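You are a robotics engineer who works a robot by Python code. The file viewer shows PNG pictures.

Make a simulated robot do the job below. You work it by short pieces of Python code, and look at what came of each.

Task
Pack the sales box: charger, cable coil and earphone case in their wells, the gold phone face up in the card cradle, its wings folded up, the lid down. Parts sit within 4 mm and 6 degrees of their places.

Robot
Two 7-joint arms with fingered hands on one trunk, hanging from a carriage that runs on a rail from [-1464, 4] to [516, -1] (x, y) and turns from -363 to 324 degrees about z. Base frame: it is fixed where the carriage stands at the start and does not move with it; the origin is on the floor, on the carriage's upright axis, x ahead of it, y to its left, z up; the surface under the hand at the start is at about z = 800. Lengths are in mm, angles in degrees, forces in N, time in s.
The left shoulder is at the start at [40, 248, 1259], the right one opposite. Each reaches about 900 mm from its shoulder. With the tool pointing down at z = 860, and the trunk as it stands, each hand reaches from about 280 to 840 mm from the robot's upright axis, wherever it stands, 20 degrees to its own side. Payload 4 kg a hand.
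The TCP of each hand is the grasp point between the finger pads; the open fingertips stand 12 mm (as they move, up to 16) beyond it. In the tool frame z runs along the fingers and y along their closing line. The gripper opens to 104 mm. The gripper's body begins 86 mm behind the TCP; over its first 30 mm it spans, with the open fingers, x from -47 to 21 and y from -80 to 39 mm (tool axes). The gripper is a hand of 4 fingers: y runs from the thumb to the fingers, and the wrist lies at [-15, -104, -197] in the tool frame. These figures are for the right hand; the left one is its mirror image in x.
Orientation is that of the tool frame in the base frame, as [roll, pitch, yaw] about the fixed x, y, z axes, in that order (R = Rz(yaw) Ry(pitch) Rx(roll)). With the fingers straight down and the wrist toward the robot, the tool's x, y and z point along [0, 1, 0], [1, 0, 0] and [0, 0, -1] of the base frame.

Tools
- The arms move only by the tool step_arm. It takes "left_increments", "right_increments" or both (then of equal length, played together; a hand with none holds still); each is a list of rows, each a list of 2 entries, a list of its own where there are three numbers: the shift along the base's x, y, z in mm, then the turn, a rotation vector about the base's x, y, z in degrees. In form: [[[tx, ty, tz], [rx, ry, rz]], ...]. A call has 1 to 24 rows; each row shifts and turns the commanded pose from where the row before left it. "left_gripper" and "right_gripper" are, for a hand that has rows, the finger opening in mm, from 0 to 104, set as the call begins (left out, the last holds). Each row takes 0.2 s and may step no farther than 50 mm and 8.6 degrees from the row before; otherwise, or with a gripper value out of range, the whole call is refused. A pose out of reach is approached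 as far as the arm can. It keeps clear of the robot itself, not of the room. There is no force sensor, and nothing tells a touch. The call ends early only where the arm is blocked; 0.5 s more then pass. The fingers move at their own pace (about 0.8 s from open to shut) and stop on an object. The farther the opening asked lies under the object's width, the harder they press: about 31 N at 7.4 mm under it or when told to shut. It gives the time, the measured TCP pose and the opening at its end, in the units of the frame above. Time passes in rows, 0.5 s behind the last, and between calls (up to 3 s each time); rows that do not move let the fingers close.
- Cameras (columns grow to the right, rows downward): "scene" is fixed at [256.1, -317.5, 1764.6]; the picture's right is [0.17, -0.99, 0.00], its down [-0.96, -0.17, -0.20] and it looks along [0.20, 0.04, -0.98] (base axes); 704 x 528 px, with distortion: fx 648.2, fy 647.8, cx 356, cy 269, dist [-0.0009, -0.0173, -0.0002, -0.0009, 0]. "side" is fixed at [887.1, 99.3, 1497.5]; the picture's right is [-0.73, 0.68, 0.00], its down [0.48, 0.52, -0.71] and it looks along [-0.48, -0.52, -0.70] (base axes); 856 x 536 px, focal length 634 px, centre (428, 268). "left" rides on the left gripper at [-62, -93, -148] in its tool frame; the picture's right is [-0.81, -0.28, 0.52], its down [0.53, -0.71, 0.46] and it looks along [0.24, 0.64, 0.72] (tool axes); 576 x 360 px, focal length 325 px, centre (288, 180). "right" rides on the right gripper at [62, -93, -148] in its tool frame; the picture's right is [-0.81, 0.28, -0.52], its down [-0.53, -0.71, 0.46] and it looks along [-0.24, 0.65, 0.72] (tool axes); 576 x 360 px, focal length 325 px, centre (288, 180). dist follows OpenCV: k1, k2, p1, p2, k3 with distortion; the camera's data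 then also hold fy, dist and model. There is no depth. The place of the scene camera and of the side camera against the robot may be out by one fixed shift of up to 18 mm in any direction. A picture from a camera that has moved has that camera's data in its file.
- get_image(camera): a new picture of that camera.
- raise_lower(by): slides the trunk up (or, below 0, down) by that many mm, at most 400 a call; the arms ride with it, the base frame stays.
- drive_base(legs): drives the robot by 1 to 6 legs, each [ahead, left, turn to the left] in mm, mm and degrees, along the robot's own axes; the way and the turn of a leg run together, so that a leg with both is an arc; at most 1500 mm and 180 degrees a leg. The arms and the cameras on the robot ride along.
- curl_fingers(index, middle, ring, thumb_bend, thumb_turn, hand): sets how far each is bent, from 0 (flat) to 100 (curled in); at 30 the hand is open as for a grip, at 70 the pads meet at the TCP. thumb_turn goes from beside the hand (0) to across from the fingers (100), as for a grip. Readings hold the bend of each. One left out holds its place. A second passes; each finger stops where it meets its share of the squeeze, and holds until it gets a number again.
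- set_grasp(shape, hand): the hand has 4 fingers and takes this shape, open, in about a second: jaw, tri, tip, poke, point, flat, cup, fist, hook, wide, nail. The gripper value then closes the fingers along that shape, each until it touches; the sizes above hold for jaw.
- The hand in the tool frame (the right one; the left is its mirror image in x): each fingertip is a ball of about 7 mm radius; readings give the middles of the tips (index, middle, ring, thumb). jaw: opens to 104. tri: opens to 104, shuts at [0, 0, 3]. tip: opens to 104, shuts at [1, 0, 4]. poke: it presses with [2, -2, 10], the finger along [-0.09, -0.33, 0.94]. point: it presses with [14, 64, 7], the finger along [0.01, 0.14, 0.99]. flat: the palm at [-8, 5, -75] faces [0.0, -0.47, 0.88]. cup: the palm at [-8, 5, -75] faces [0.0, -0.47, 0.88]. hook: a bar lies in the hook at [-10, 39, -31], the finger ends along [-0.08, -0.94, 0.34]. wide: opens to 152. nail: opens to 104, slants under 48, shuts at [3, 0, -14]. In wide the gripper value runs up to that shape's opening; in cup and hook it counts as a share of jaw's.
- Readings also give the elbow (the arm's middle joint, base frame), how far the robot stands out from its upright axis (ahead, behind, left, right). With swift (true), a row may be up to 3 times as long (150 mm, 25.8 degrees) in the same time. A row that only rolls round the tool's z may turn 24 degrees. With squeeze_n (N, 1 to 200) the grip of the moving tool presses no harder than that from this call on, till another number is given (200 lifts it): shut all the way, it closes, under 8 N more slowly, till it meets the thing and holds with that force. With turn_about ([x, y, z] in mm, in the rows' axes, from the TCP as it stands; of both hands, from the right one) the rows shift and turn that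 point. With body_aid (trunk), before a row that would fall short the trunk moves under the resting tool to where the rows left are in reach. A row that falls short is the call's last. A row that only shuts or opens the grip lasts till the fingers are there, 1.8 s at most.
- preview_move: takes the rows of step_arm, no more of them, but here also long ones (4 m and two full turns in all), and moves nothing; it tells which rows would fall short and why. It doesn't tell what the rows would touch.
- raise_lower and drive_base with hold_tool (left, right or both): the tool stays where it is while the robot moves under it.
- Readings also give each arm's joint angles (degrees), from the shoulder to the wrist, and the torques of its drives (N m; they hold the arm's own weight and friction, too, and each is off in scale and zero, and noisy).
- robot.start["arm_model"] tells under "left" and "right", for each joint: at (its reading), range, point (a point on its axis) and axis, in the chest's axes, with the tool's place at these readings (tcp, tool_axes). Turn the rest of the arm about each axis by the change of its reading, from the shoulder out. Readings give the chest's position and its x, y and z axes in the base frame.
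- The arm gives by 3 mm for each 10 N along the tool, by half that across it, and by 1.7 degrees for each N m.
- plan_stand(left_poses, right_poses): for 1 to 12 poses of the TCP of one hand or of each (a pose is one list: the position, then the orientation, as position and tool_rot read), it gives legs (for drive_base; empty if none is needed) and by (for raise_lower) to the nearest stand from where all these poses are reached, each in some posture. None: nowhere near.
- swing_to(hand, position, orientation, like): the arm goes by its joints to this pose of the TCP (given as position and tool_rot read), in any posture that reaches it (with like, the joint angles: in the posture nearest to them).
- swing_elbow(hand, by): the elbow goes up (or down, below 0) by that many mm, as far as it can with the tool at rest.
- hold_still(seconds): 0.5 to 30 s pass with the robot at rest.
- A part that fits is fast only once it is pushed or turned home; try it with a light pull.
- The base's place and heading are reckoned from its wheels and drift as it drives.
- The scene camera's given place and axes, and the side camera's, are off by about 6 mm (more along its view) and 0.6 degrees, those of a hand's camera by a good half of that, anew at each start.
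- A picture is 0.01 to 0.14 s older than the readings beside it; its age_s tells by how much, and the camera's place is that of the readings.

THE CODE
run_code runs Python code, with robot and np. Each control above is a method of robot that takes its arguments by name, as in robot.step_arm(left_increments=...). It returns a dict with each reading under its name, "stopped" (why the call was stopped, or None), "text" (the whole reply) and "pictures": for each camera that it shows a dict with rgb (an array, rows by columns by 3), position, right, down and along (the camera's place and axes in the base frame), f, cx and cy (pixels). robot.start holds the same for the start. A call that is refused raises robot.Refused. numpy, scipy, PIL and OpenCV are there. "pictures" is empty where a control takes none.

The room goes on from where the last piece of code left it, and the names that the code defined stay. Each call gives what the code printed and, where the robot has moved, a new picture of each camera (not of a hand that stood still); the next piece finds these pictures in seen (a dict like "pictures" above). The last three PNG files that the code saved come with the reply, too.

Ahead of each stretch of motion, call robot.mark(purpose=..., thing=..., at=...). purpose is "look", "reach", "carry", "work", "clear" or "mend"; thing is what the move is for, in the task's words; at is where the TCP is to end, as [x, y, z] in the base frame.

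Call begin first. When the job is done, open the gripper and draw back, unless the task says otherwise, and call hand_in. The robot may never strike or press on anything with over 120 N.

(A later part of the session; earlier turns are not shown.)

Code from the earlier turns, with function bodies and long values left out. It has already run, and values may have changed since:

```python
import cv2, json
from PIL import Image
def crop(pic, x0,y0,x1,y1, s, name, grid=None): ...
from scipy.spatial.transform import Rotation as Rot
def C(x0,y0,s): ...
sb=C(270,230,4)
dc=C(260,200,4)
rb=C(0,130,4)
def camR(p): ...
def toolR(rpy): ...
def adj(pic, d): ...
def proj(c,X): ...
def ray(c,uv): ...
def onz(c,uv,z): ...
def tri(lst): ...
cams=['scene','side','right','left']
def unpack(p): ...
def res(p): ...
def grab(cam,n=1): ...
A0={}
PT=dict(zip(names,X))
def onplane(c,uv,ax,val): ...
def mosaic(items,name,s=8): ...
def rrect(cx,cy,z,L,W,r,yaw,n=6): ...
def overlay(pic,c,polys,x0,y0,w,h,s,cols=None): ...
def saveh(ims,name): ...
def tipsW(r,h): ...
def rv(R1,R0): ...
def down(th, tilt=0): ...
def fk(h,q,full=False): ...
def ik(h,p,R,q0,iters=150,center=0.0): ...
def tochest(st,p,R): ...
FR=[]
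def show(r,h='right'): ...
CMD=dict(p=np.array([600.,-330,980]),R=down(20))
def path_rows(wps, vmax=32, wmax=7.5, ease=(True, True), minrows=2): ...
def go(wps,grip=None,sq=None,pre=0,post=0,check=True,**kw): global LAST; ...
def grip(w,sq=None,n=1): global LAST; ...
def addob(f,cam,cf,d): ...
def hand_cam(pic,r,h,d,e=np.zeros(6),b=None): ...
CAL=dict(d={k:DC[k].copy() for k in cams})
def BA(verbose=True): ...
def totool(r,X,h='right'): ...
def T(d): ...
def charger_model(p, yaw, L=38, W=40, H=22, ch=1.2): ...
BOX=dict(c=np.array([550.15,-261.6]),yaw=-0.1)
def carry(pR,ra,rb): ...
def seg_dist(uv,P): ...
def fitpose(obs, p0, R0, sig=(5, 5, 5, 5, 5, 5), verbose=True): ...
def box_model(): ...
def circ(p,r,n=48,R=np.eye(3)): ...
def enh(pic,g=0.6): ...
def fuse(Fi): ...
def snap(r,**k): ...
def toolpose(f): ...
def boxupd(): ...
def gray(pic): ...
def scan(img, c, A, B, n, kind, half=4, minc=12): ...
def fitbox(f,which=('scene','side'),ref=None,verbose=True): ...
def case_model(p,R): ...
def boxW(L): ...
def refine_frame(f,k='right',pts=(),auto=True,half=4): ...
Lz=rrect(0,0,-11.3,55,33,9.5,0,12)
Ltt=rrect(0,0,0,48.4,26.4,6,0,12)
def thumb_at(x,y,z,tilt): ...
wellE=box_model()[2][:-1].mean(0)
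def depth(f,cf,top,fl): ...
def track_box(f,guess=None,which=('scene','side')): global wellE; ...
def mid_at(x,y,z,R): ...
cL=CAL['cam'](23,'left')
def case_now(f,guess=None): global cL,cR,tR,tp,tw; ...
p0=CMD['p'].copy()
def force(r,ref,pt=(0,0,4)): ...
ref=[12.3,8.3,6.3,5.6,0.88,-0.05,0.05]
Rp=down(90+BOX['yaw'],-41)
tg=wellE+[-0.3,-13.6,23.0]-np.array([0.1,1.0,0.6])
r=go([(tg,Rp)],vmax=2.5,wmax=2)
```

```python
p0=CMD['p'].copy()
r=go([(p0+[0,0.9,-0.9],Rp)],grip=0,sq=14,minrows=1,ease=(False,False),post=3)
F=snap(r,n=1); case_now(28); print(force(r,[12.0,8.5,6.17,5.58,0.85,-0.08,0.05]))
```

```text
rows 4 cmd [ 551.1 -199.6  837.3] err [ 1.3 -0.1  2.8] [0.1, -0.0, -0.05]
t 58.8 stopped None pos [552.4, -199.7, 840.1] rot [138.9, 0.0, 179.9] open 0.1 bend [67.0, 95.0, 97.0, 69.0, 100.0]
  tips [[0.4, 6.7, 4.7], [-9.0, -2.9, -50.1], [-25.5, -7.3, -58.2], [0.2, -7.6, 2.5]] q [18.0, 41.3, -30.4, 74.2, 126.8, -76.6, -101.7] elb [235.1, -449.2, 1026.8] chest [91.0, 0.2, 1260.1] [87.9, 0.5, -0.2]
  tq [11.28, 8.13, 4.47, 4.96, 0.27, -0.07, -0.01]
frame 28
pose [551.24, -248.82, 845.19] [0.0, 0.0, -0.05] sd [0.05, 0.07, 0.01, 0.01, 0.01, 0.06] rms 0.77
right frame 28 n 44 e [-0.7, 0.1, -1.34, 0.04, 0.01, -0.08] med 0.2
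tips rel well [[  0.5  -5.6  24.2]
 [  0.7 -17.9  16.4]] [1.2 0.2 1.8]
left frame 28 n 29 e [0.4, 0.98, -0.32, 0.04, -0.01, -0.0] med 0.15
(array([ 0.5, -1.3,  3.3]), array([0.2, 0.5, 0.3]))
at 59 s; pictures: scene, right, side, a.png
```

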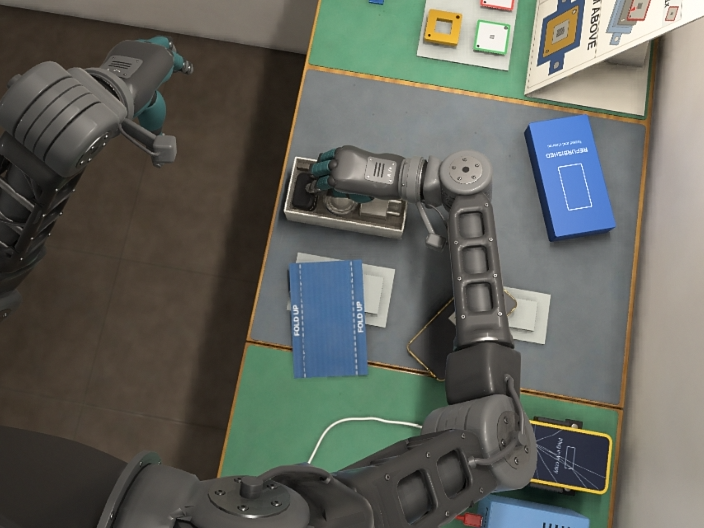

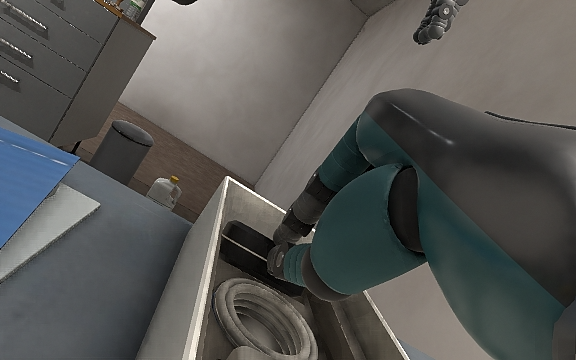

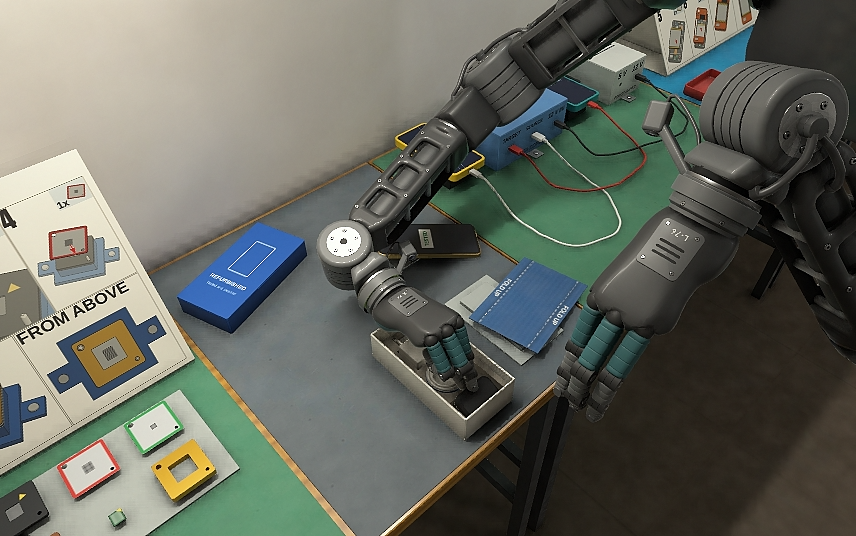

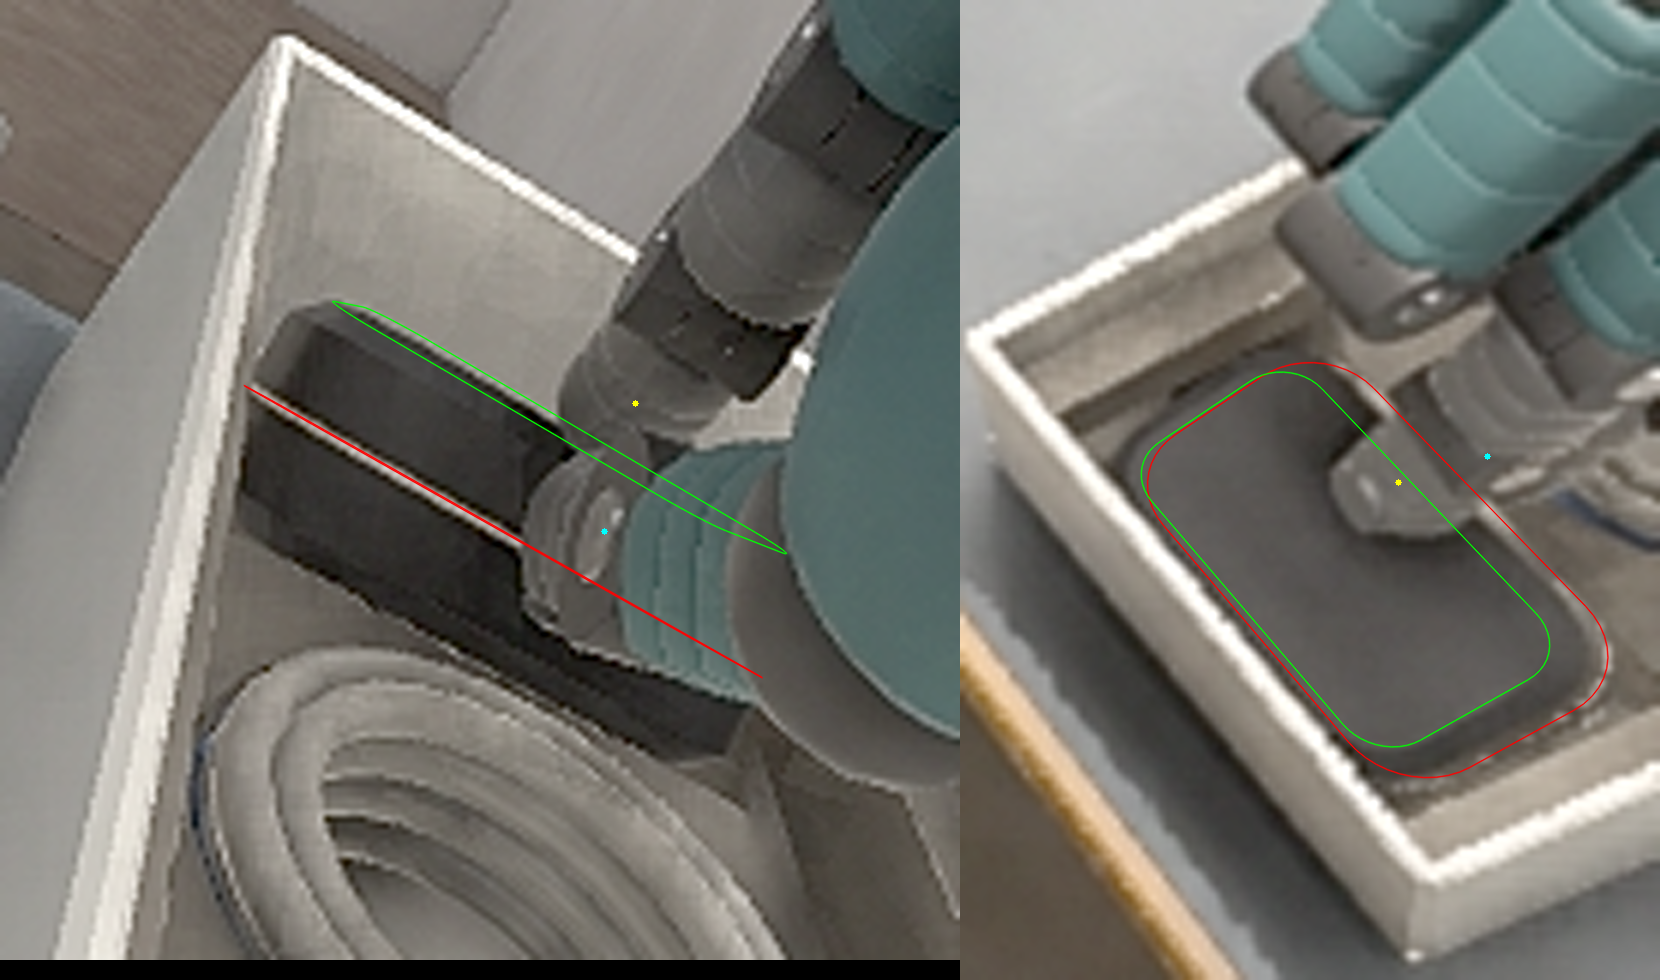

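```python
r=robot.curl_fingers(thumb_bend=66.5,hand='right'); LAST=r; show(r)
p0=CMD['p'].copy()
r=go([(p0+[-0.8,1.5,0],Rp)],sq=20,minrows=1,ease=(False,False)); print(force(r,[12.0,8.5,6.17,5.58,0.85,-0.08,0.05]))
r=robot.curl_fingers(index=73,hand='right'); LAST=r; show(r)
F=snap(r,n=1); case_now(29); print(force(r,[12.0,8.5,6.17,5.58,0.85,-0.08,0.05]))
```

```text
t 60.1 stopped None pos [551.9, -200.4, 839.9] rot [138.9, -0.3, -179.8] open 4.8 bend [64.0, 95.0, 97.0, 67.0, 100.0]
  tips [[1.4, 7.8, 5.0], [-9.0, -2.9, -50.1], [-25.5, -7.3, -58.2], [-0.1, -10.9, 2.8]] q [17.9, 41.2, -30.4, 74.1, 126.8, -76.6, -101.8] elb [234.2, -451.2, 1027.9] chest [90.9, 0.4, 1260.1] [87.9, 0.5, -0.2]
  tq [11.47, 8.19, 4.9, 5.0, 0.46, -0.12, 0.05]
rows 1 cmd [ 550.3 -198.1  837.3] err [1.7 0.8 1.4] [0.1, 0.1, 0.15]
t 60.8 stopped None pos [552.0, -197.3, 838.7] rot [138.9, -0.1, -179.9] open 5.3 bend [64.0, 95.0, 97.0, 66.0, 100.0]
  tips [[1.4, 7.8, 5.0], [-9.0, -2.9, -50.1], [-25.5, -7.3, -58.2], [0.0, -12.3, 2.6]] q [18.3, 42.1, -31.8, 74.7, 127.9, -75.7, -102.1] elb [234.2, -453.1, 1025.7] chest [89.3, -0.3, 1259.2] [87.9, 0.6, -0.2]
  tq [11.29, 8.1, 4.87, 5.15, 0.56, -0.08, 0.0]
(array([ 0.4, -1.3,  2.1]), array([0.2, 0.5, 0.3]))
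t 62.1 stopped None pos [551.1, -198.5, 838.0] rot [139.0, -0.2, 179.9] open 11.3 bend [60.0, 95.0, 97.0, 65.0, 100.0]
  tips [[3.2, 12.3, 6.0], [-9.0, -2.9, -50.1], [-25.5, -7.3, -58.2], [1.0, -13.1, 3.4]] q [18.3, 42.0, -31.9, 74.6, 128.0, -75.6, -102.1] elb [233.8, -452.7, 1028.0] chest [89.1, -0.0, 1259.3] [87.9, 0.5, -0.2]
  tq [12.23, 8.2, 6.01, 5.56, 0.93, -0.17, 0.05]
frame 29
pose [551.19, -248.42, 845.19] [0.0, 0.0, -0.02] sd [0.06, 0.07, 0.01, 0.01, 0.01, 0.06] rms 1.42
right frame 29 n 41 e [-0.65, 0.67, -1.09, 0.08, 0.05, -0.02] med 0.25
tips rel well [[ -4.1   1.4  24.9]
 [ -1.9 -19.4  10.2]] [ 0.1  1.1 -0.2]
left frame 29 n 27 e [0.36, 1.21, -0.25, 0.03, -0.01, 0.01] med 0.23
(array([ 0.3, -0.3, -0.3]), array([0.2, 0.5, 0.3]))
at 62 s; pictures: scene, right, side, a.png
```

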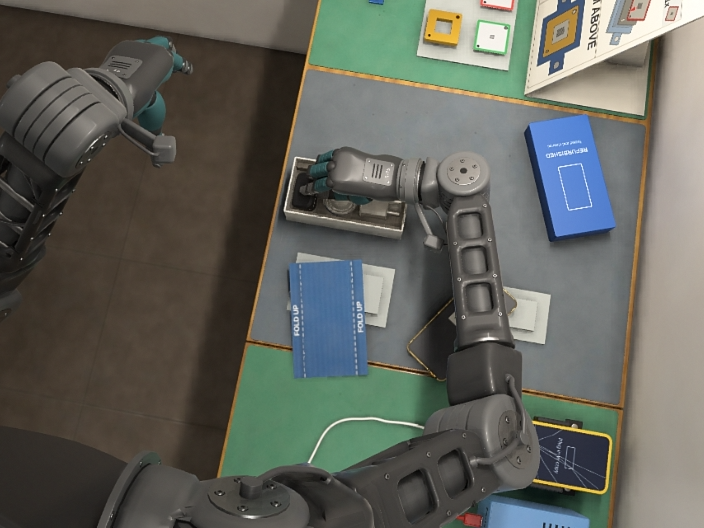

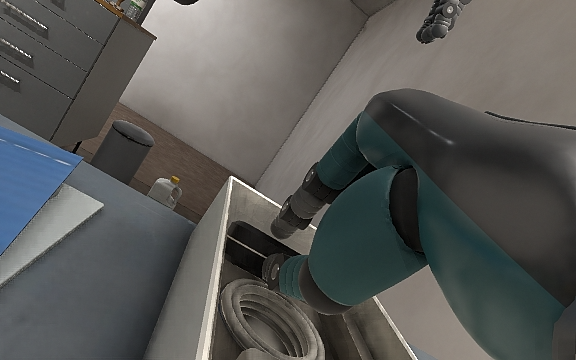

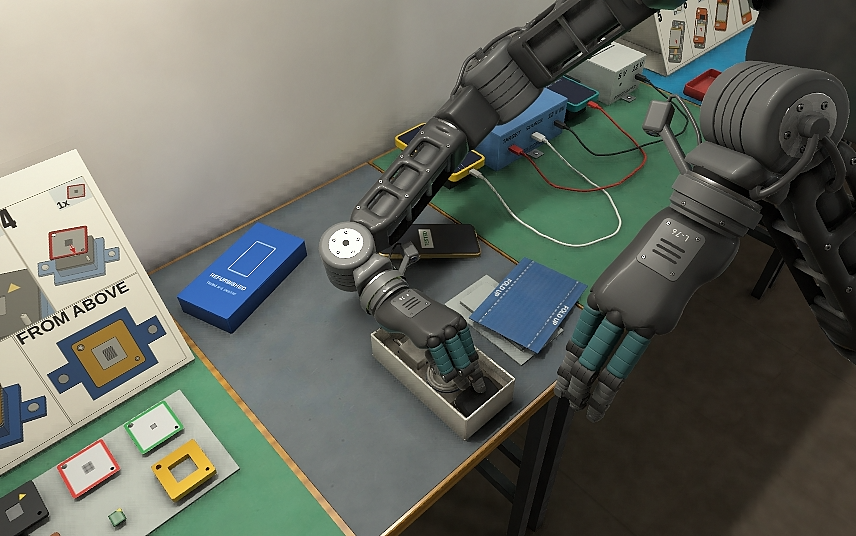

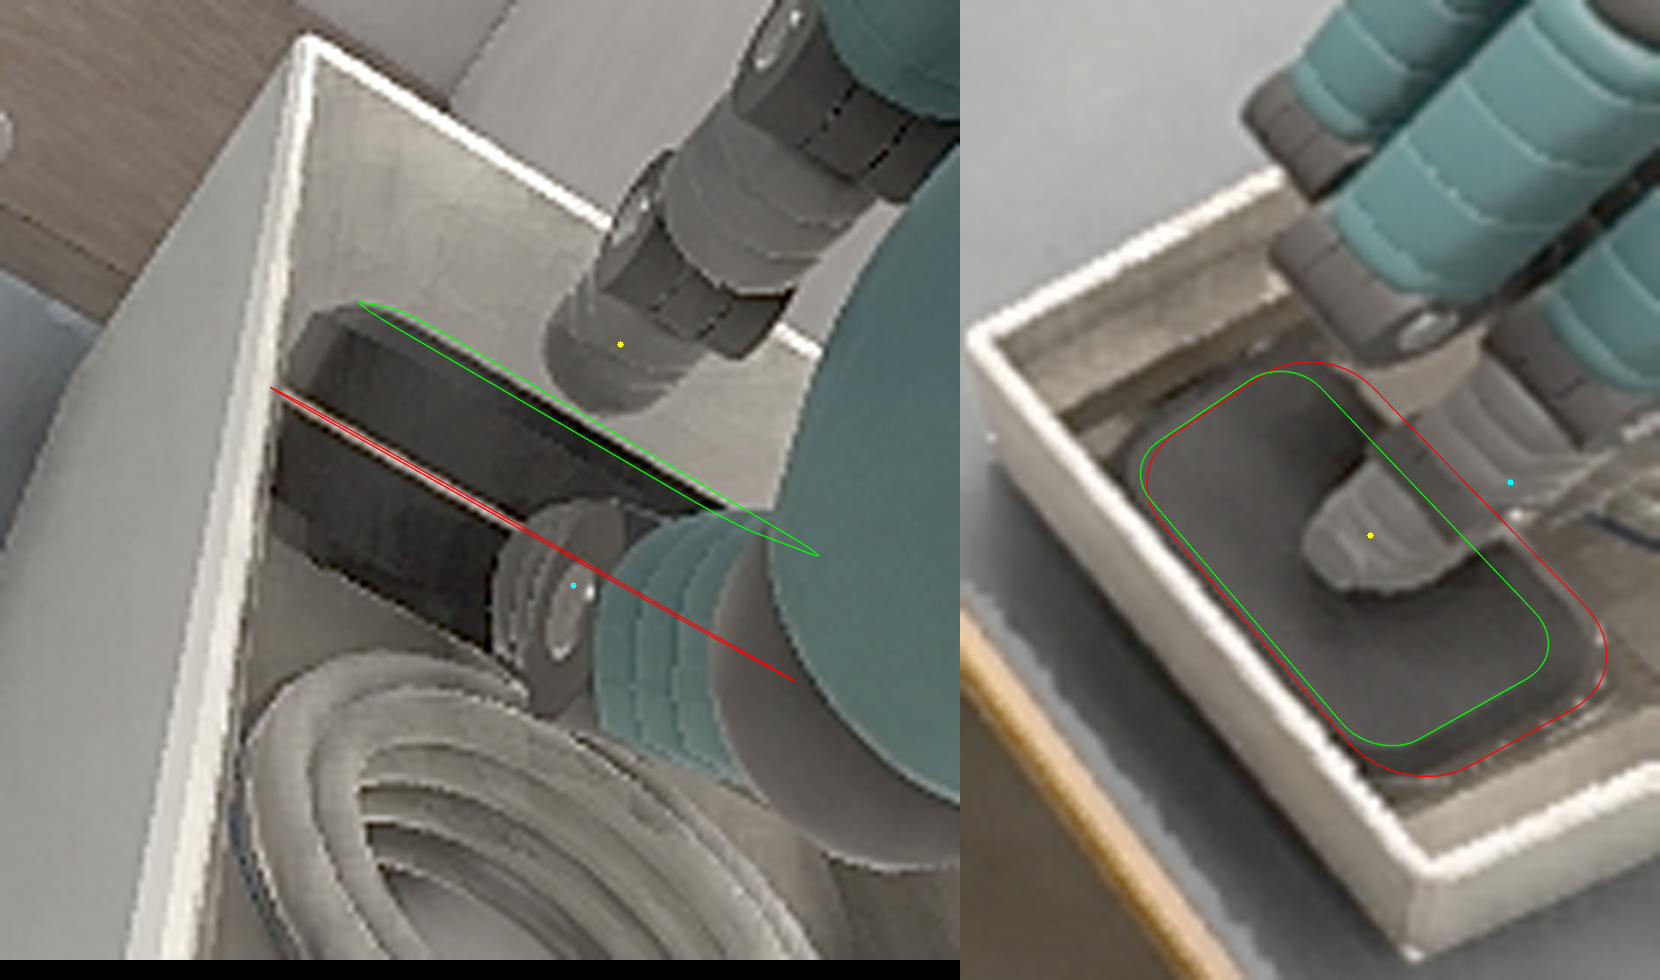

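```python
REF=[12.0,8.5,6.1,5.6,0.87,-0.12,0.05]
Rp=down(90+BOX['yaw'],-43)
tg=wellE+[-0.6,-14.0,21.5]; print(tg,CMD['p'])
r=go([(tg,Rp)],grip=9,sq=14,minrows=2,post=1); print(force(r,REF))
r=grip(2.5); print(force(r,REF))
F=snap(r,n=1); case_now(30)
```

```text
[ 550.7 -199.2  837.3] [ 550.3 -198.1  837.3]
rows 3 cmd [ 550.7 -199.2  837.3] err [-0.6 -1.   1.2] [-0.3, 0.1, 0.1]
t 62.9 stopped None pos [550.1, -200.2, 838.5] rot [137.3, -0.1, -179.9] open 8.3 bend [66.0, 93.0, 95.0, 66.0, 100.0]
  tips [[1.1, 11.2, 3.5], [-8.5, -2.9, -47.4], [-24.9, -7.2, -54.7], [0.8, -11.7, 3.0]] q [18.1, 41.3, -31.2, 73.0, 129.1, -77.0, -103.6] elb [229.3, -449.6, 1025.4] chest [89.0, 0.2, 1259.3] [87.9, 0.5, -0.2]
  tq [13.23, 8.0, 5.85, 5.21, 0.83, -0.28, 0.11]
(array([ 0.6,  0.3, -0.1]), array([0.2, 0.5, 0.3]))
t 64.0 stopped None pos [550.3, -200.7, 838.8] rot [137.3, -0.1, -179.9] open 6.6 bend [71.0, 95.0, 97.0, 67.0, 100.0]
  tips [[2.5, 4.7, 2.7], [-10.1, -4.4, -49.9], [-25.3, -6.8, -57.5], [1.0, -6.9, 1.2]] q [18.1, 41.3, -31.2, 73.0, 129.1, -77.0, -103.6] elb [234.1, -447.6, 1024.8] chest [89.1, -0.0, 1259.3] [87.9, 0.5, -0.2]
  tq [12.26, 7.24, 5.39, 5.34, 0.89, -0.22, 0.04]
  err [-0.4 -1.5  1.5]
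(array([ 0.4, -1.4,  0.5]), array([0.2, 0.5, 0.3]))
frame 30
pose [551.49, -246.51, 845.19] [0.0, 0.0, -0.17] sd [0.05, 0.07, 0.01, 0.01, 0.01, 0.06] rms 0.8
right frame 30 n 44 e [0.13, 0.06, -1.42, 0.26, 0.02, -0.09] med 0.15
tips rel well [[ -3.5 -11.   22.8]
 [ -2.  -20.5  16. ]] [ 0.1 -0.4  0. ]
left frame 30 n 29 e [0.5, 0.96, -0.48, 0.05, -0.01, -0.01] med 0.17
at 64 s; pictures: scene, right, side, a.png
```

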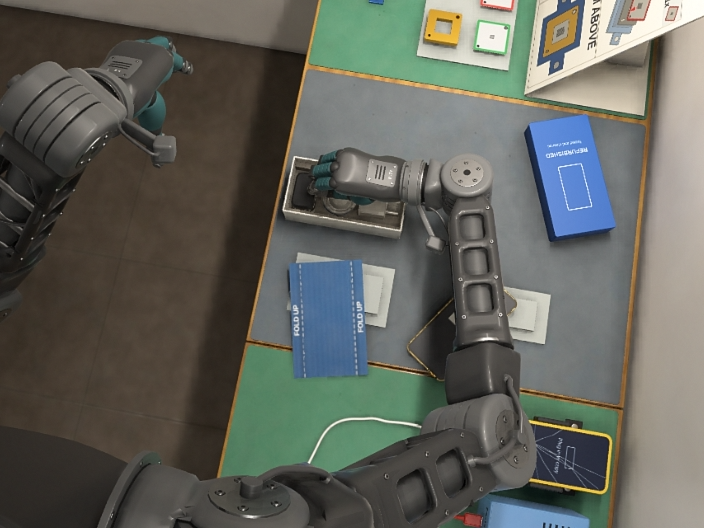

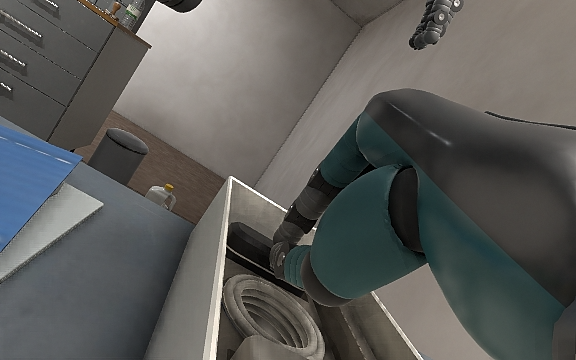

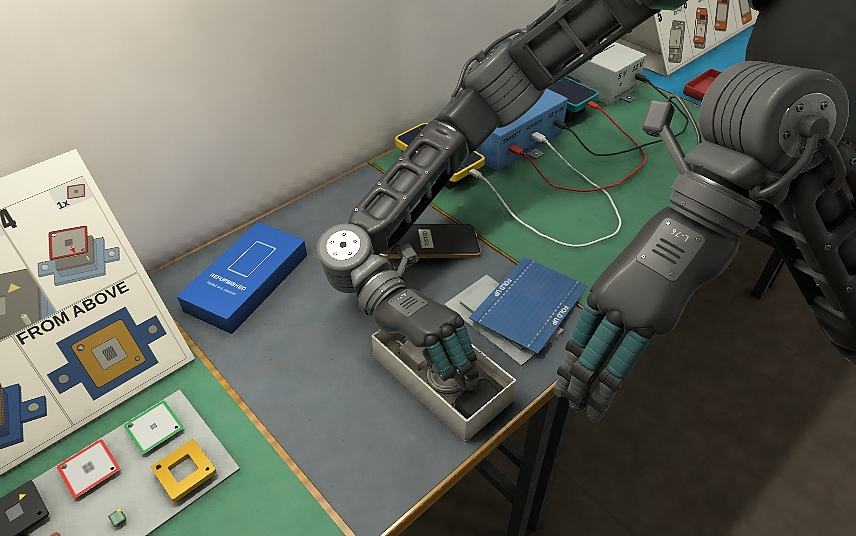

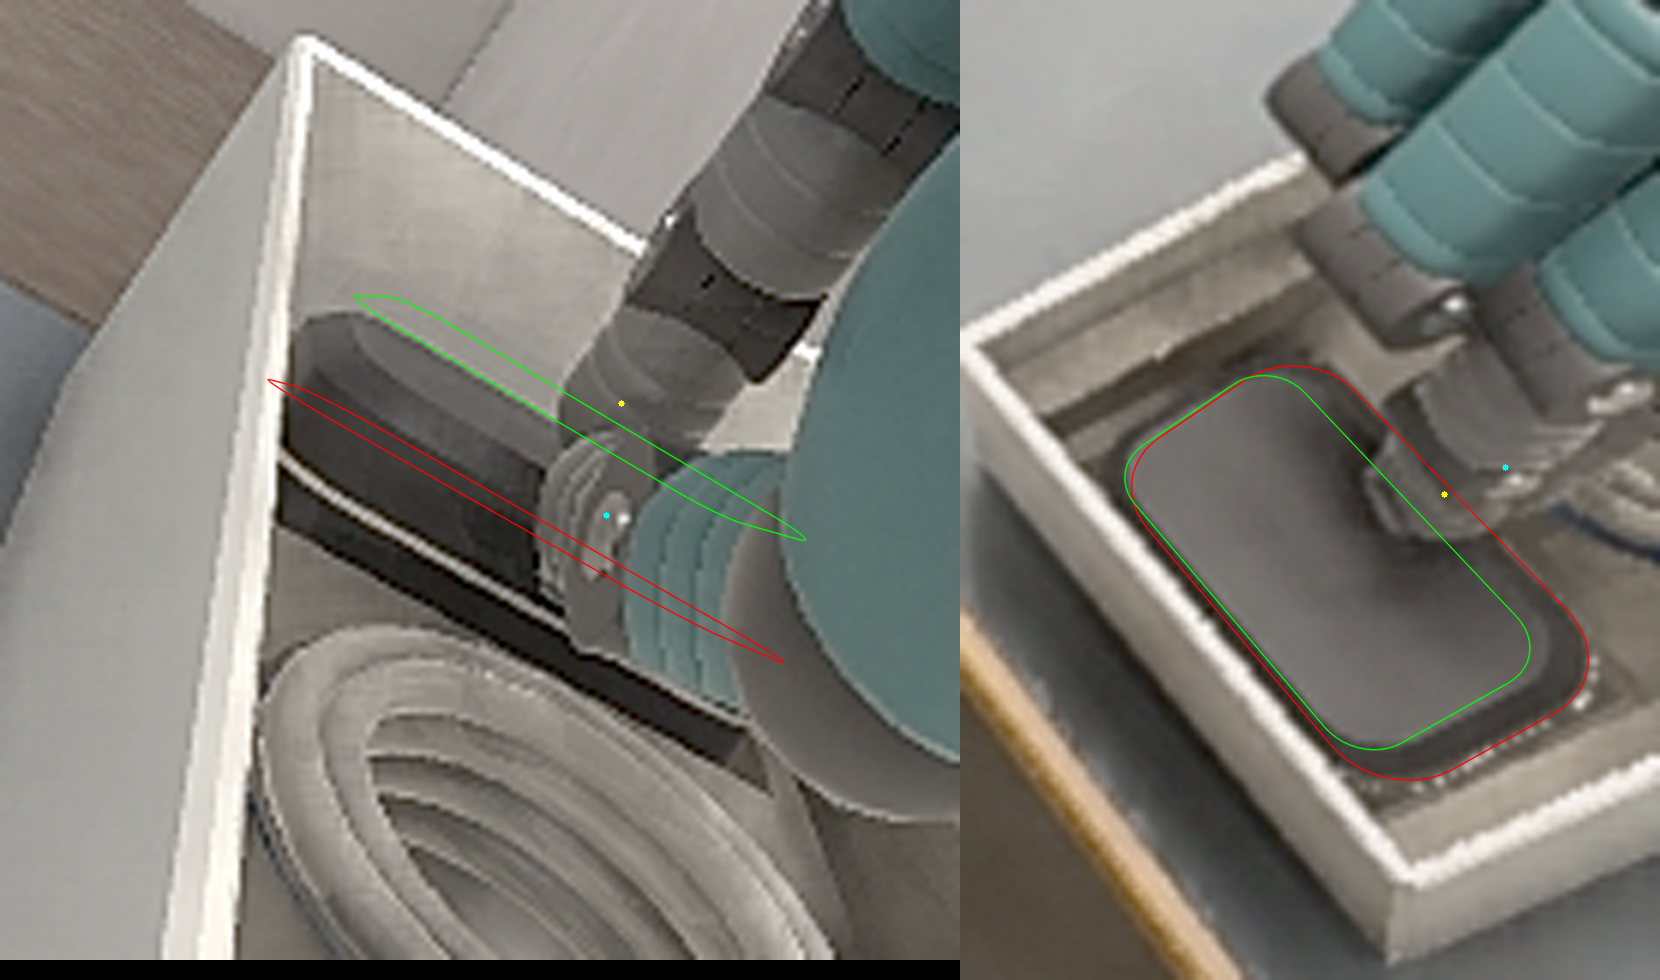

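```python
Rp=down(90+BOX['yaw'],-12)
robot.mark(purpose='clear',thing='earphone case',at=(wellE+[-0.6,-12,33]).tolist())
r=go([(wellE+[-0.6,-19,28],down(90+BOX['yaw'],-34)),(wellE+[-0.6,-12,33],Rp)],vmax=8); print(force(r,REF))
F=snap(r,n=1); track_box(31); refine_frame(31); cR=CAL['cam'](31,'right'); tp,tR=toolpose(31); print(tp-CMD['p'])
pl=[Lz@toolR([0,0,BOX['yaw']]).T+[wellE[0],wellE[1],827],Ltt@toolR([0,0,BOX['yaw']]).T+[wellE[0],wellE[1],827]]
saveh([overlay(enh(F['pic']['right'],.6),cR,pl,180,170,160,160,6),overlay(enh(F['pic']['left']),cL,pl,476,160,100,140,7)],'a.png')
```

```text
rows 6 cmd [ 551.1 -195.3  848.8] err [ 1.8 -0.5 -0.6] [-0.1, -0.1, 0.14]
t 65.6 stopped None pos [552.9, -195.8, 848.2] rot [168.1, 0.1, 180.0] open 0.7 bend [67.0, 93.0, 95.0, 70.0, 100.0]
  tips [[0.9, 7.4, 3.4], [-8.5, -4.1, -46.7], [-24.7, -6.9, -54.6], [-0.3, -8.5, 4.2]] q [26.7, 50.5, -42.3, 94.1, 101.3, -65.0, -74.1] elb [249.3, -487.6, 1070.6] chest [89.1, 0.2, 1259.3] [87.9, 0.5, -0.2]
  tq [13.12, 7.26, 7.36, 4.7, 0.66, 0.09, 0.07]
(array([-1.4,  1.1, -0.7]), array([0.2, 0.4, 0.5]))
frame 31
pose [551.24, -245.57, 845.19] [0.0, 0.0, -0.15] sd [0.06, 0.06, 0.01, 0.01, 0.01, 0.07] rms 1.89
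right frame 31 n 32 e [-1.06, -0.02, -0.02, 0.01, -0.0, -0.14] med 0.38
[ 0.2 -0.7 -1. ]
at 66 s; pictures: scene, right, side, a.png
```

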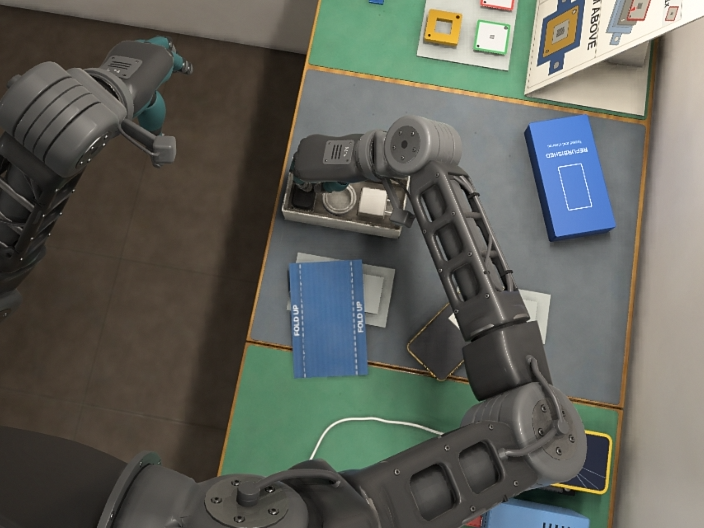

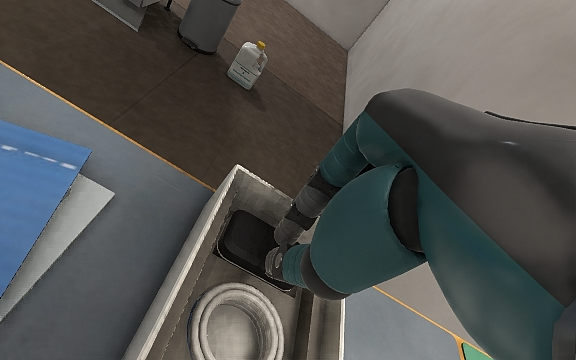

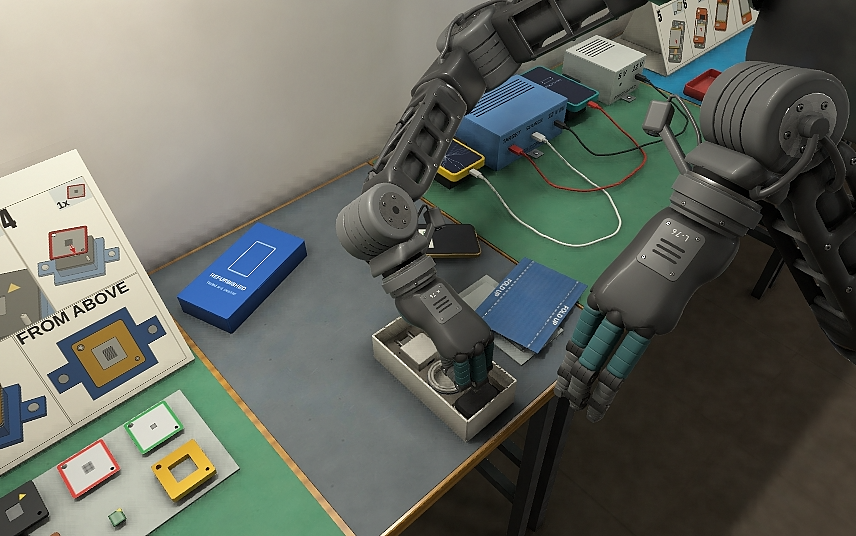

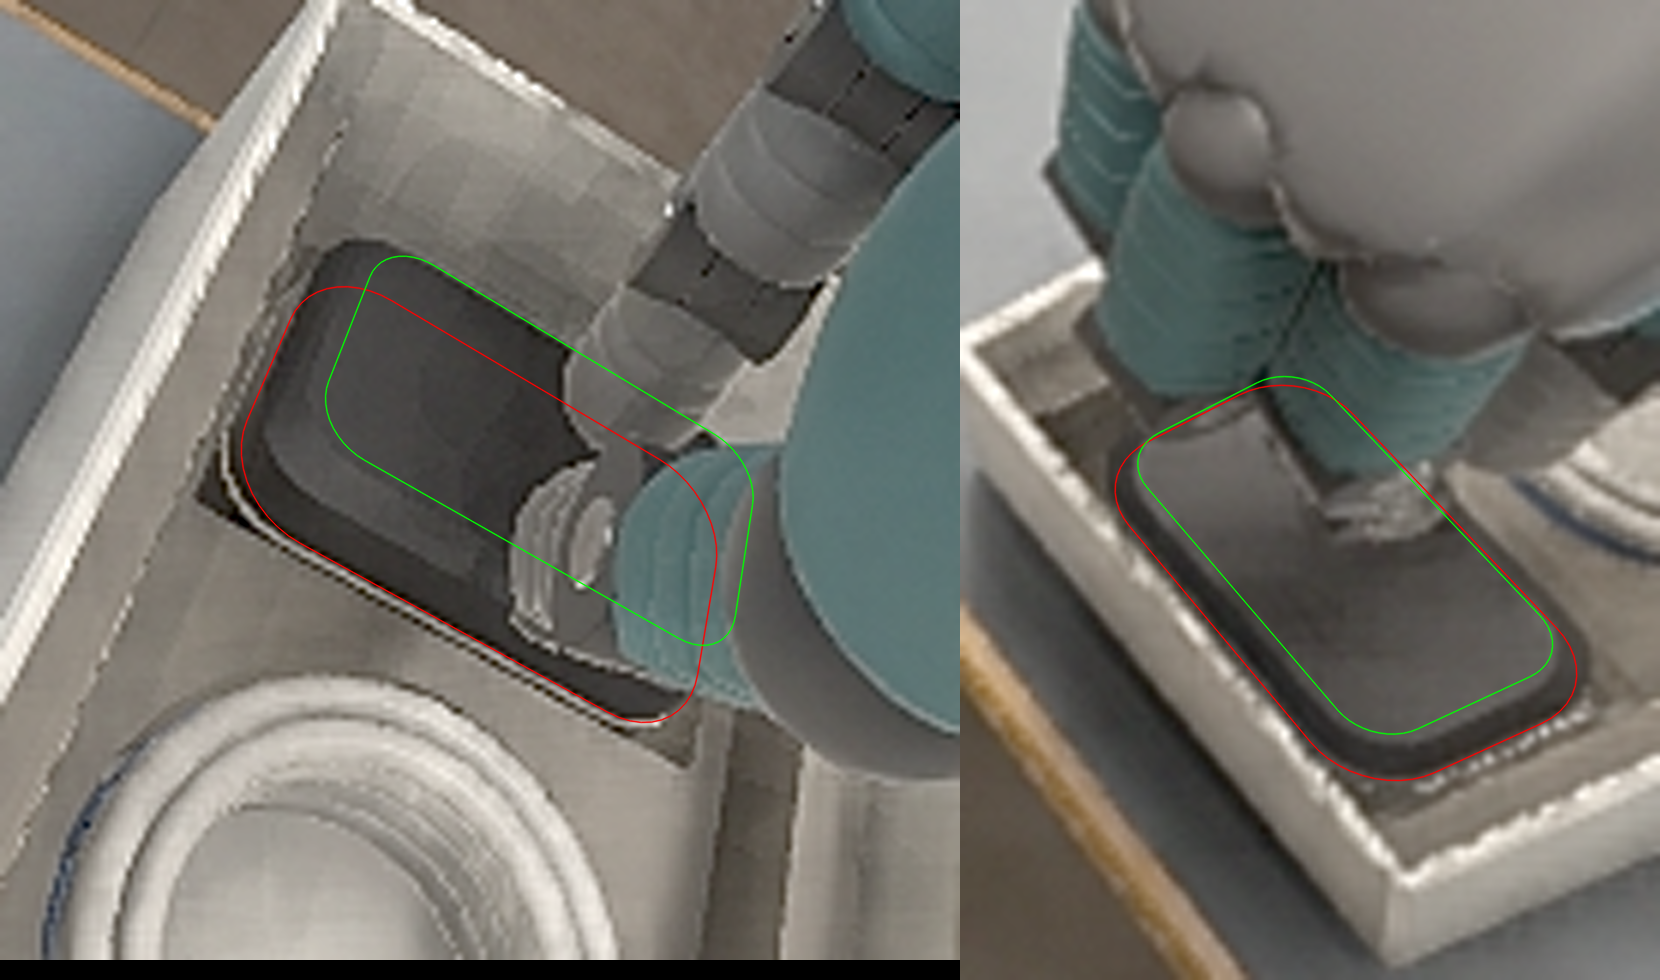

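```python
c0={kk:CAL['cam'](0,kk) for kk in cams}
cn=['cardFR','cardFL','cardNL','cardNR']; Pc=np.array([PT[n] for n in cn]); print(Pc,[np.linalg.norm(Pc[i]-Pc[(i+1)%4]).round(1) for i in range(4)])
print({n:PT[n].round(1).tolist() for n in PT if n[:2] in('cs','ps','pt','la','do')})
def rectL(L,W,z=0): return np.array([[L/2,-W/2,z],[L/2,W/2,z],[-L/2,W/2,z],[-L/2,-W/2,z],[L/2,-W/2,z]])
def frame_of(P):
    x=(P[0]+P[1]-P[2]-P[3]); x/=np.linalg.norm(x); y=(P[1]+P[2]-P[0]-P[3]); y-=x*(x@y); y/=np.linalg.norm(y); return P.mean(0),np.array([x,y,np.cross(x,y)]).T
kp,kR=frame_of(Pc); print('card',kp,Rot.from_matrix(kR).as_euler('xyz',degrees=True))
def onplane2(c,uv,p,n):
    d=ray(c,uv); return c['pos']+d*((p-c['pos'])@n)/(d@n)
c5=CAL['cam'](5,'right'); k=C(0,20,4)
print('crease',[((onplane2(c5,k(*q),kp,kR[:,2])-kp)@kR).round(1).tolist() for q in[(575,488),(395,428),(130,340),(718,168),(570,106),(370,26)]])
c=c5; print('block',onz(c,k(264,737),809.7),onz(c,k(264,751),803.5), tri([(c,k(264,737)),(c0['scene'],sb(452,188)),(c0['right'],rb(176,193)),(c0['side'],dc(800,403))]))
print('block near',onz(c0['scene'],sb(428,333),810),onz(c0['right'],rb(20,339),810))
# phone outline on its top plane
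n=np.cross(PT['lab1']+PT['lab2']-PT['lab3']-PT['lab4'],PT['lab1']+PT['lab4']-PT['lab2']-PT['lab3']); lab=np.mean([PT['lab%d'%i] for i in(1,2,3,4)],0); print(lab,PT['dot'],n/np.linalg.norm(n)*100)
crop(A0['right'],10,200,210,345,7,'a.png',20)
crop(A0['side'],365,210,495,275,10,'b.png',10)
crop(A0['scene'],400,262,525,388,8,'c.png',10)
```

```text
[[ 462.6 -284.   818.7]
 [ 438.2 -179.8  816.4]
 [ 274.8 -217.9  799. ]
 [ 298.6 -322.2  801.5]] [np.float64(107.0), np.float64(168.7), np.float64(107.0), np.float64(169.3)]
{'csFR': [459.7, -336.1, 802.7], 'csNR': [371.0, -336.1, 802.7], 'csFL': [460.1, -187.2, 802.7], 'lab1': [414.8, -435.1, 818.1], 'lab2': [389.8, -470.0, 819.7], 'lab3': [373.9, -459.3, 818.4], 'lab4': [398.8, -423.8, 816.8], 'dot': [450.4, -486.4, 826.1], 'psFR': [462.5, -571.3, 802.7], 'psNR': [387.7, -570.9, 802.7], 'psFL': [462.9, -432.2, 802.7], 'ptFR': [447.3, -550.9, 809.6], 'ptNR': [400.5, -550.1, 813.9]}
card [ 368.6 -251.   808.9] [-1.3 -5.9 13.1]
crease [[79.6, -38.0, 0.0], [54.1, -37.7, -0.0], [19.9, -37.4, 0.0], [79.5, 37.8, -0.0], [53.3, 38.3, 0.0], [20.6, 38.0, 0.0]]
block [ 443.1 -321.4  809.7] [ 442.8 -321.3  803.5] [ 443.2 -321.   809.3]
block near [ 388.8 -320.3  810. ] [ 387.5 -321.6  810. ]
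[ 394.3 -447.   818.2] [ 450.4 -486.4  826.1] [-3.3  6.9 99.7]
at 66 s; pictures: a.png, b.png, c.png
```

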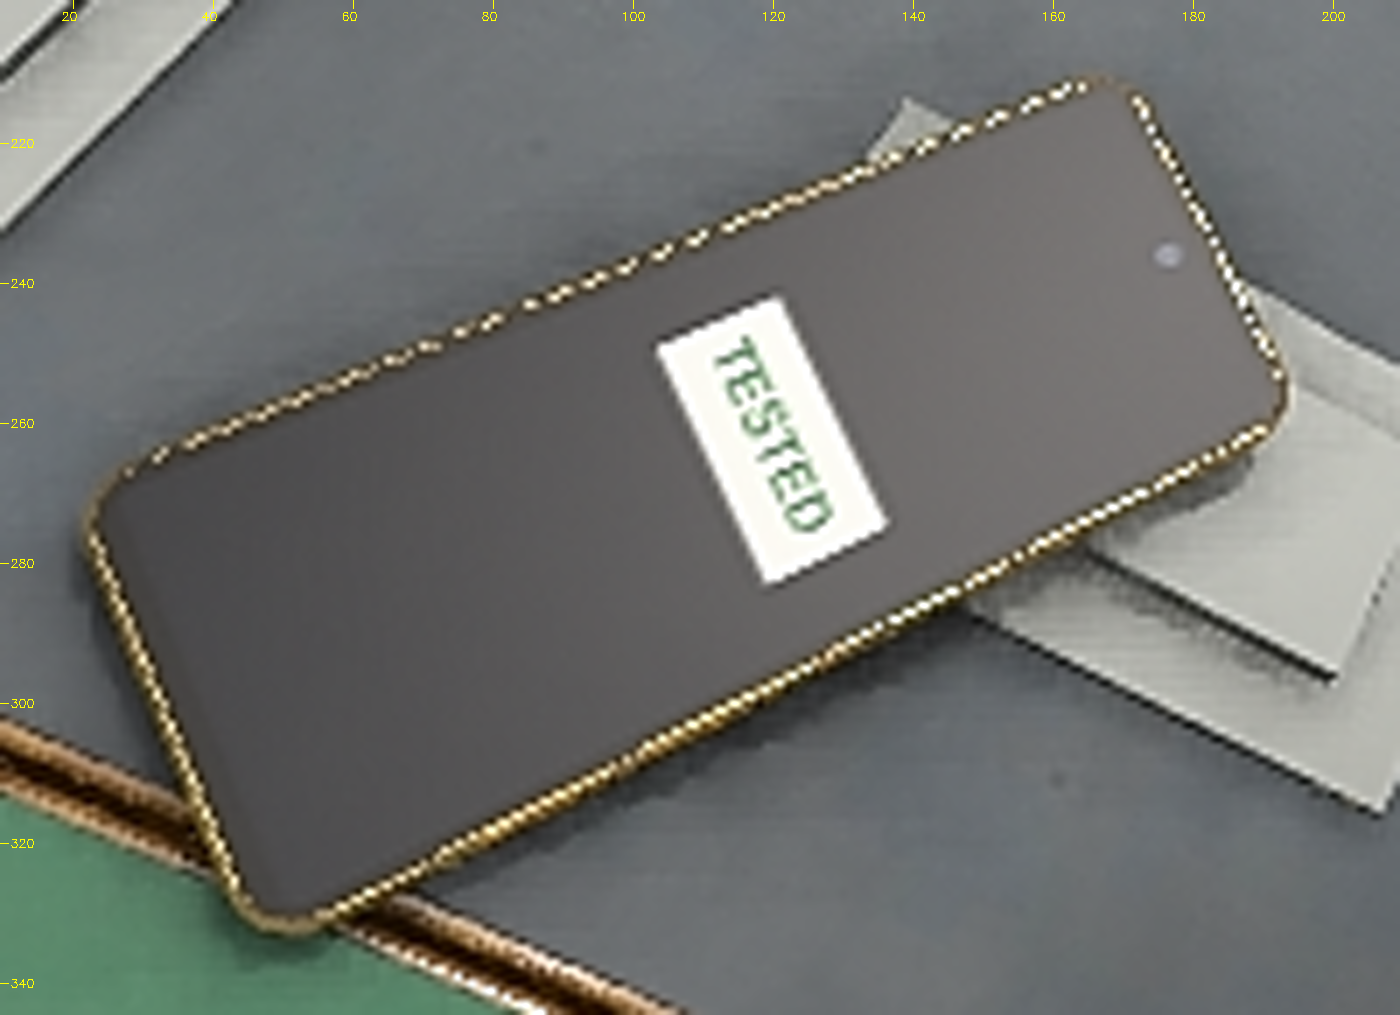

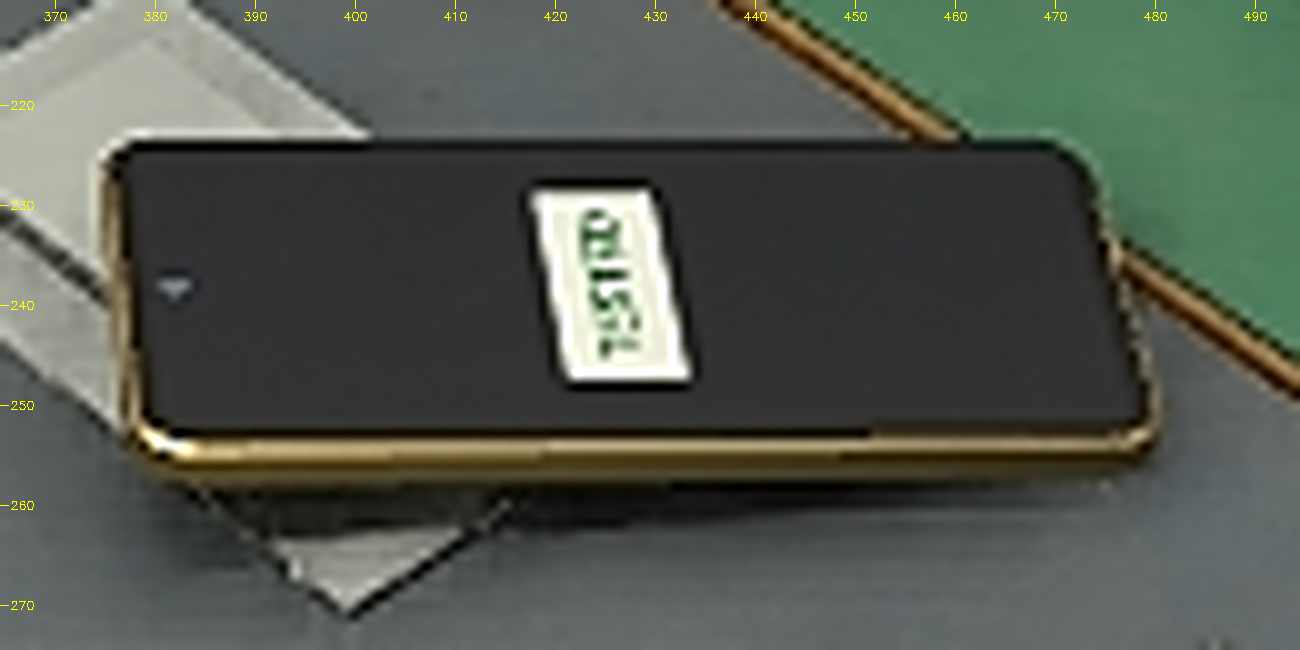

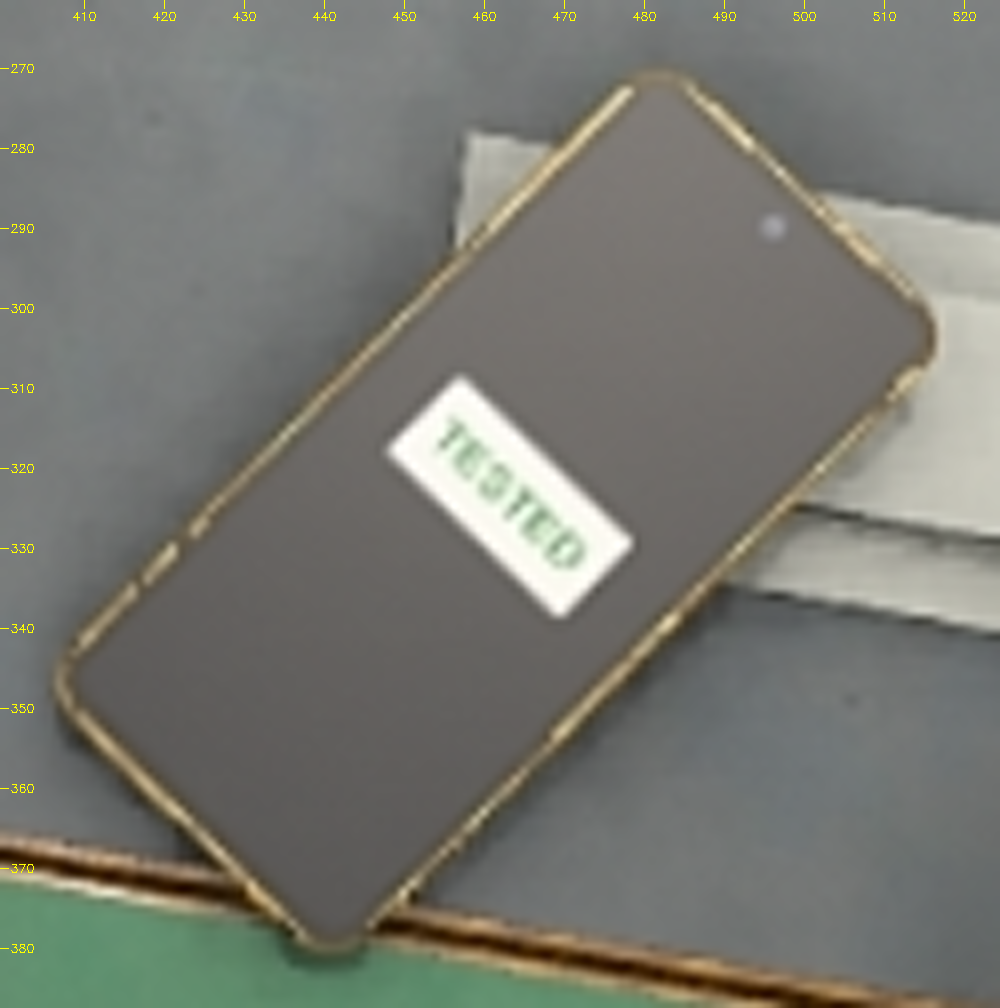

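```python
import inspect
f=31
Image.fromarray(cv2.resize(FR[f]['pic']['scene']['rgb'],None,fx=2,fy=2,interpolation=cv2.INTER_CUBIC)).save('a.png')
Image.fromarray(cv2.resize(FR[f]['pic']['side']['rgb'],None,fx=1.7,fy=1.7,interpolation=cv2.INTER_CUBIC)).save('b.png')
Image.fromarray(cv2.resize(FR[0]['pic']['right']['rgb'],None,fx=2.4,fy=2.4,interpolation=cv2.INTER_CUBIC)).save('c.png')
```

```text
at 66 s; pictures: a.png, b.png, c.png
```

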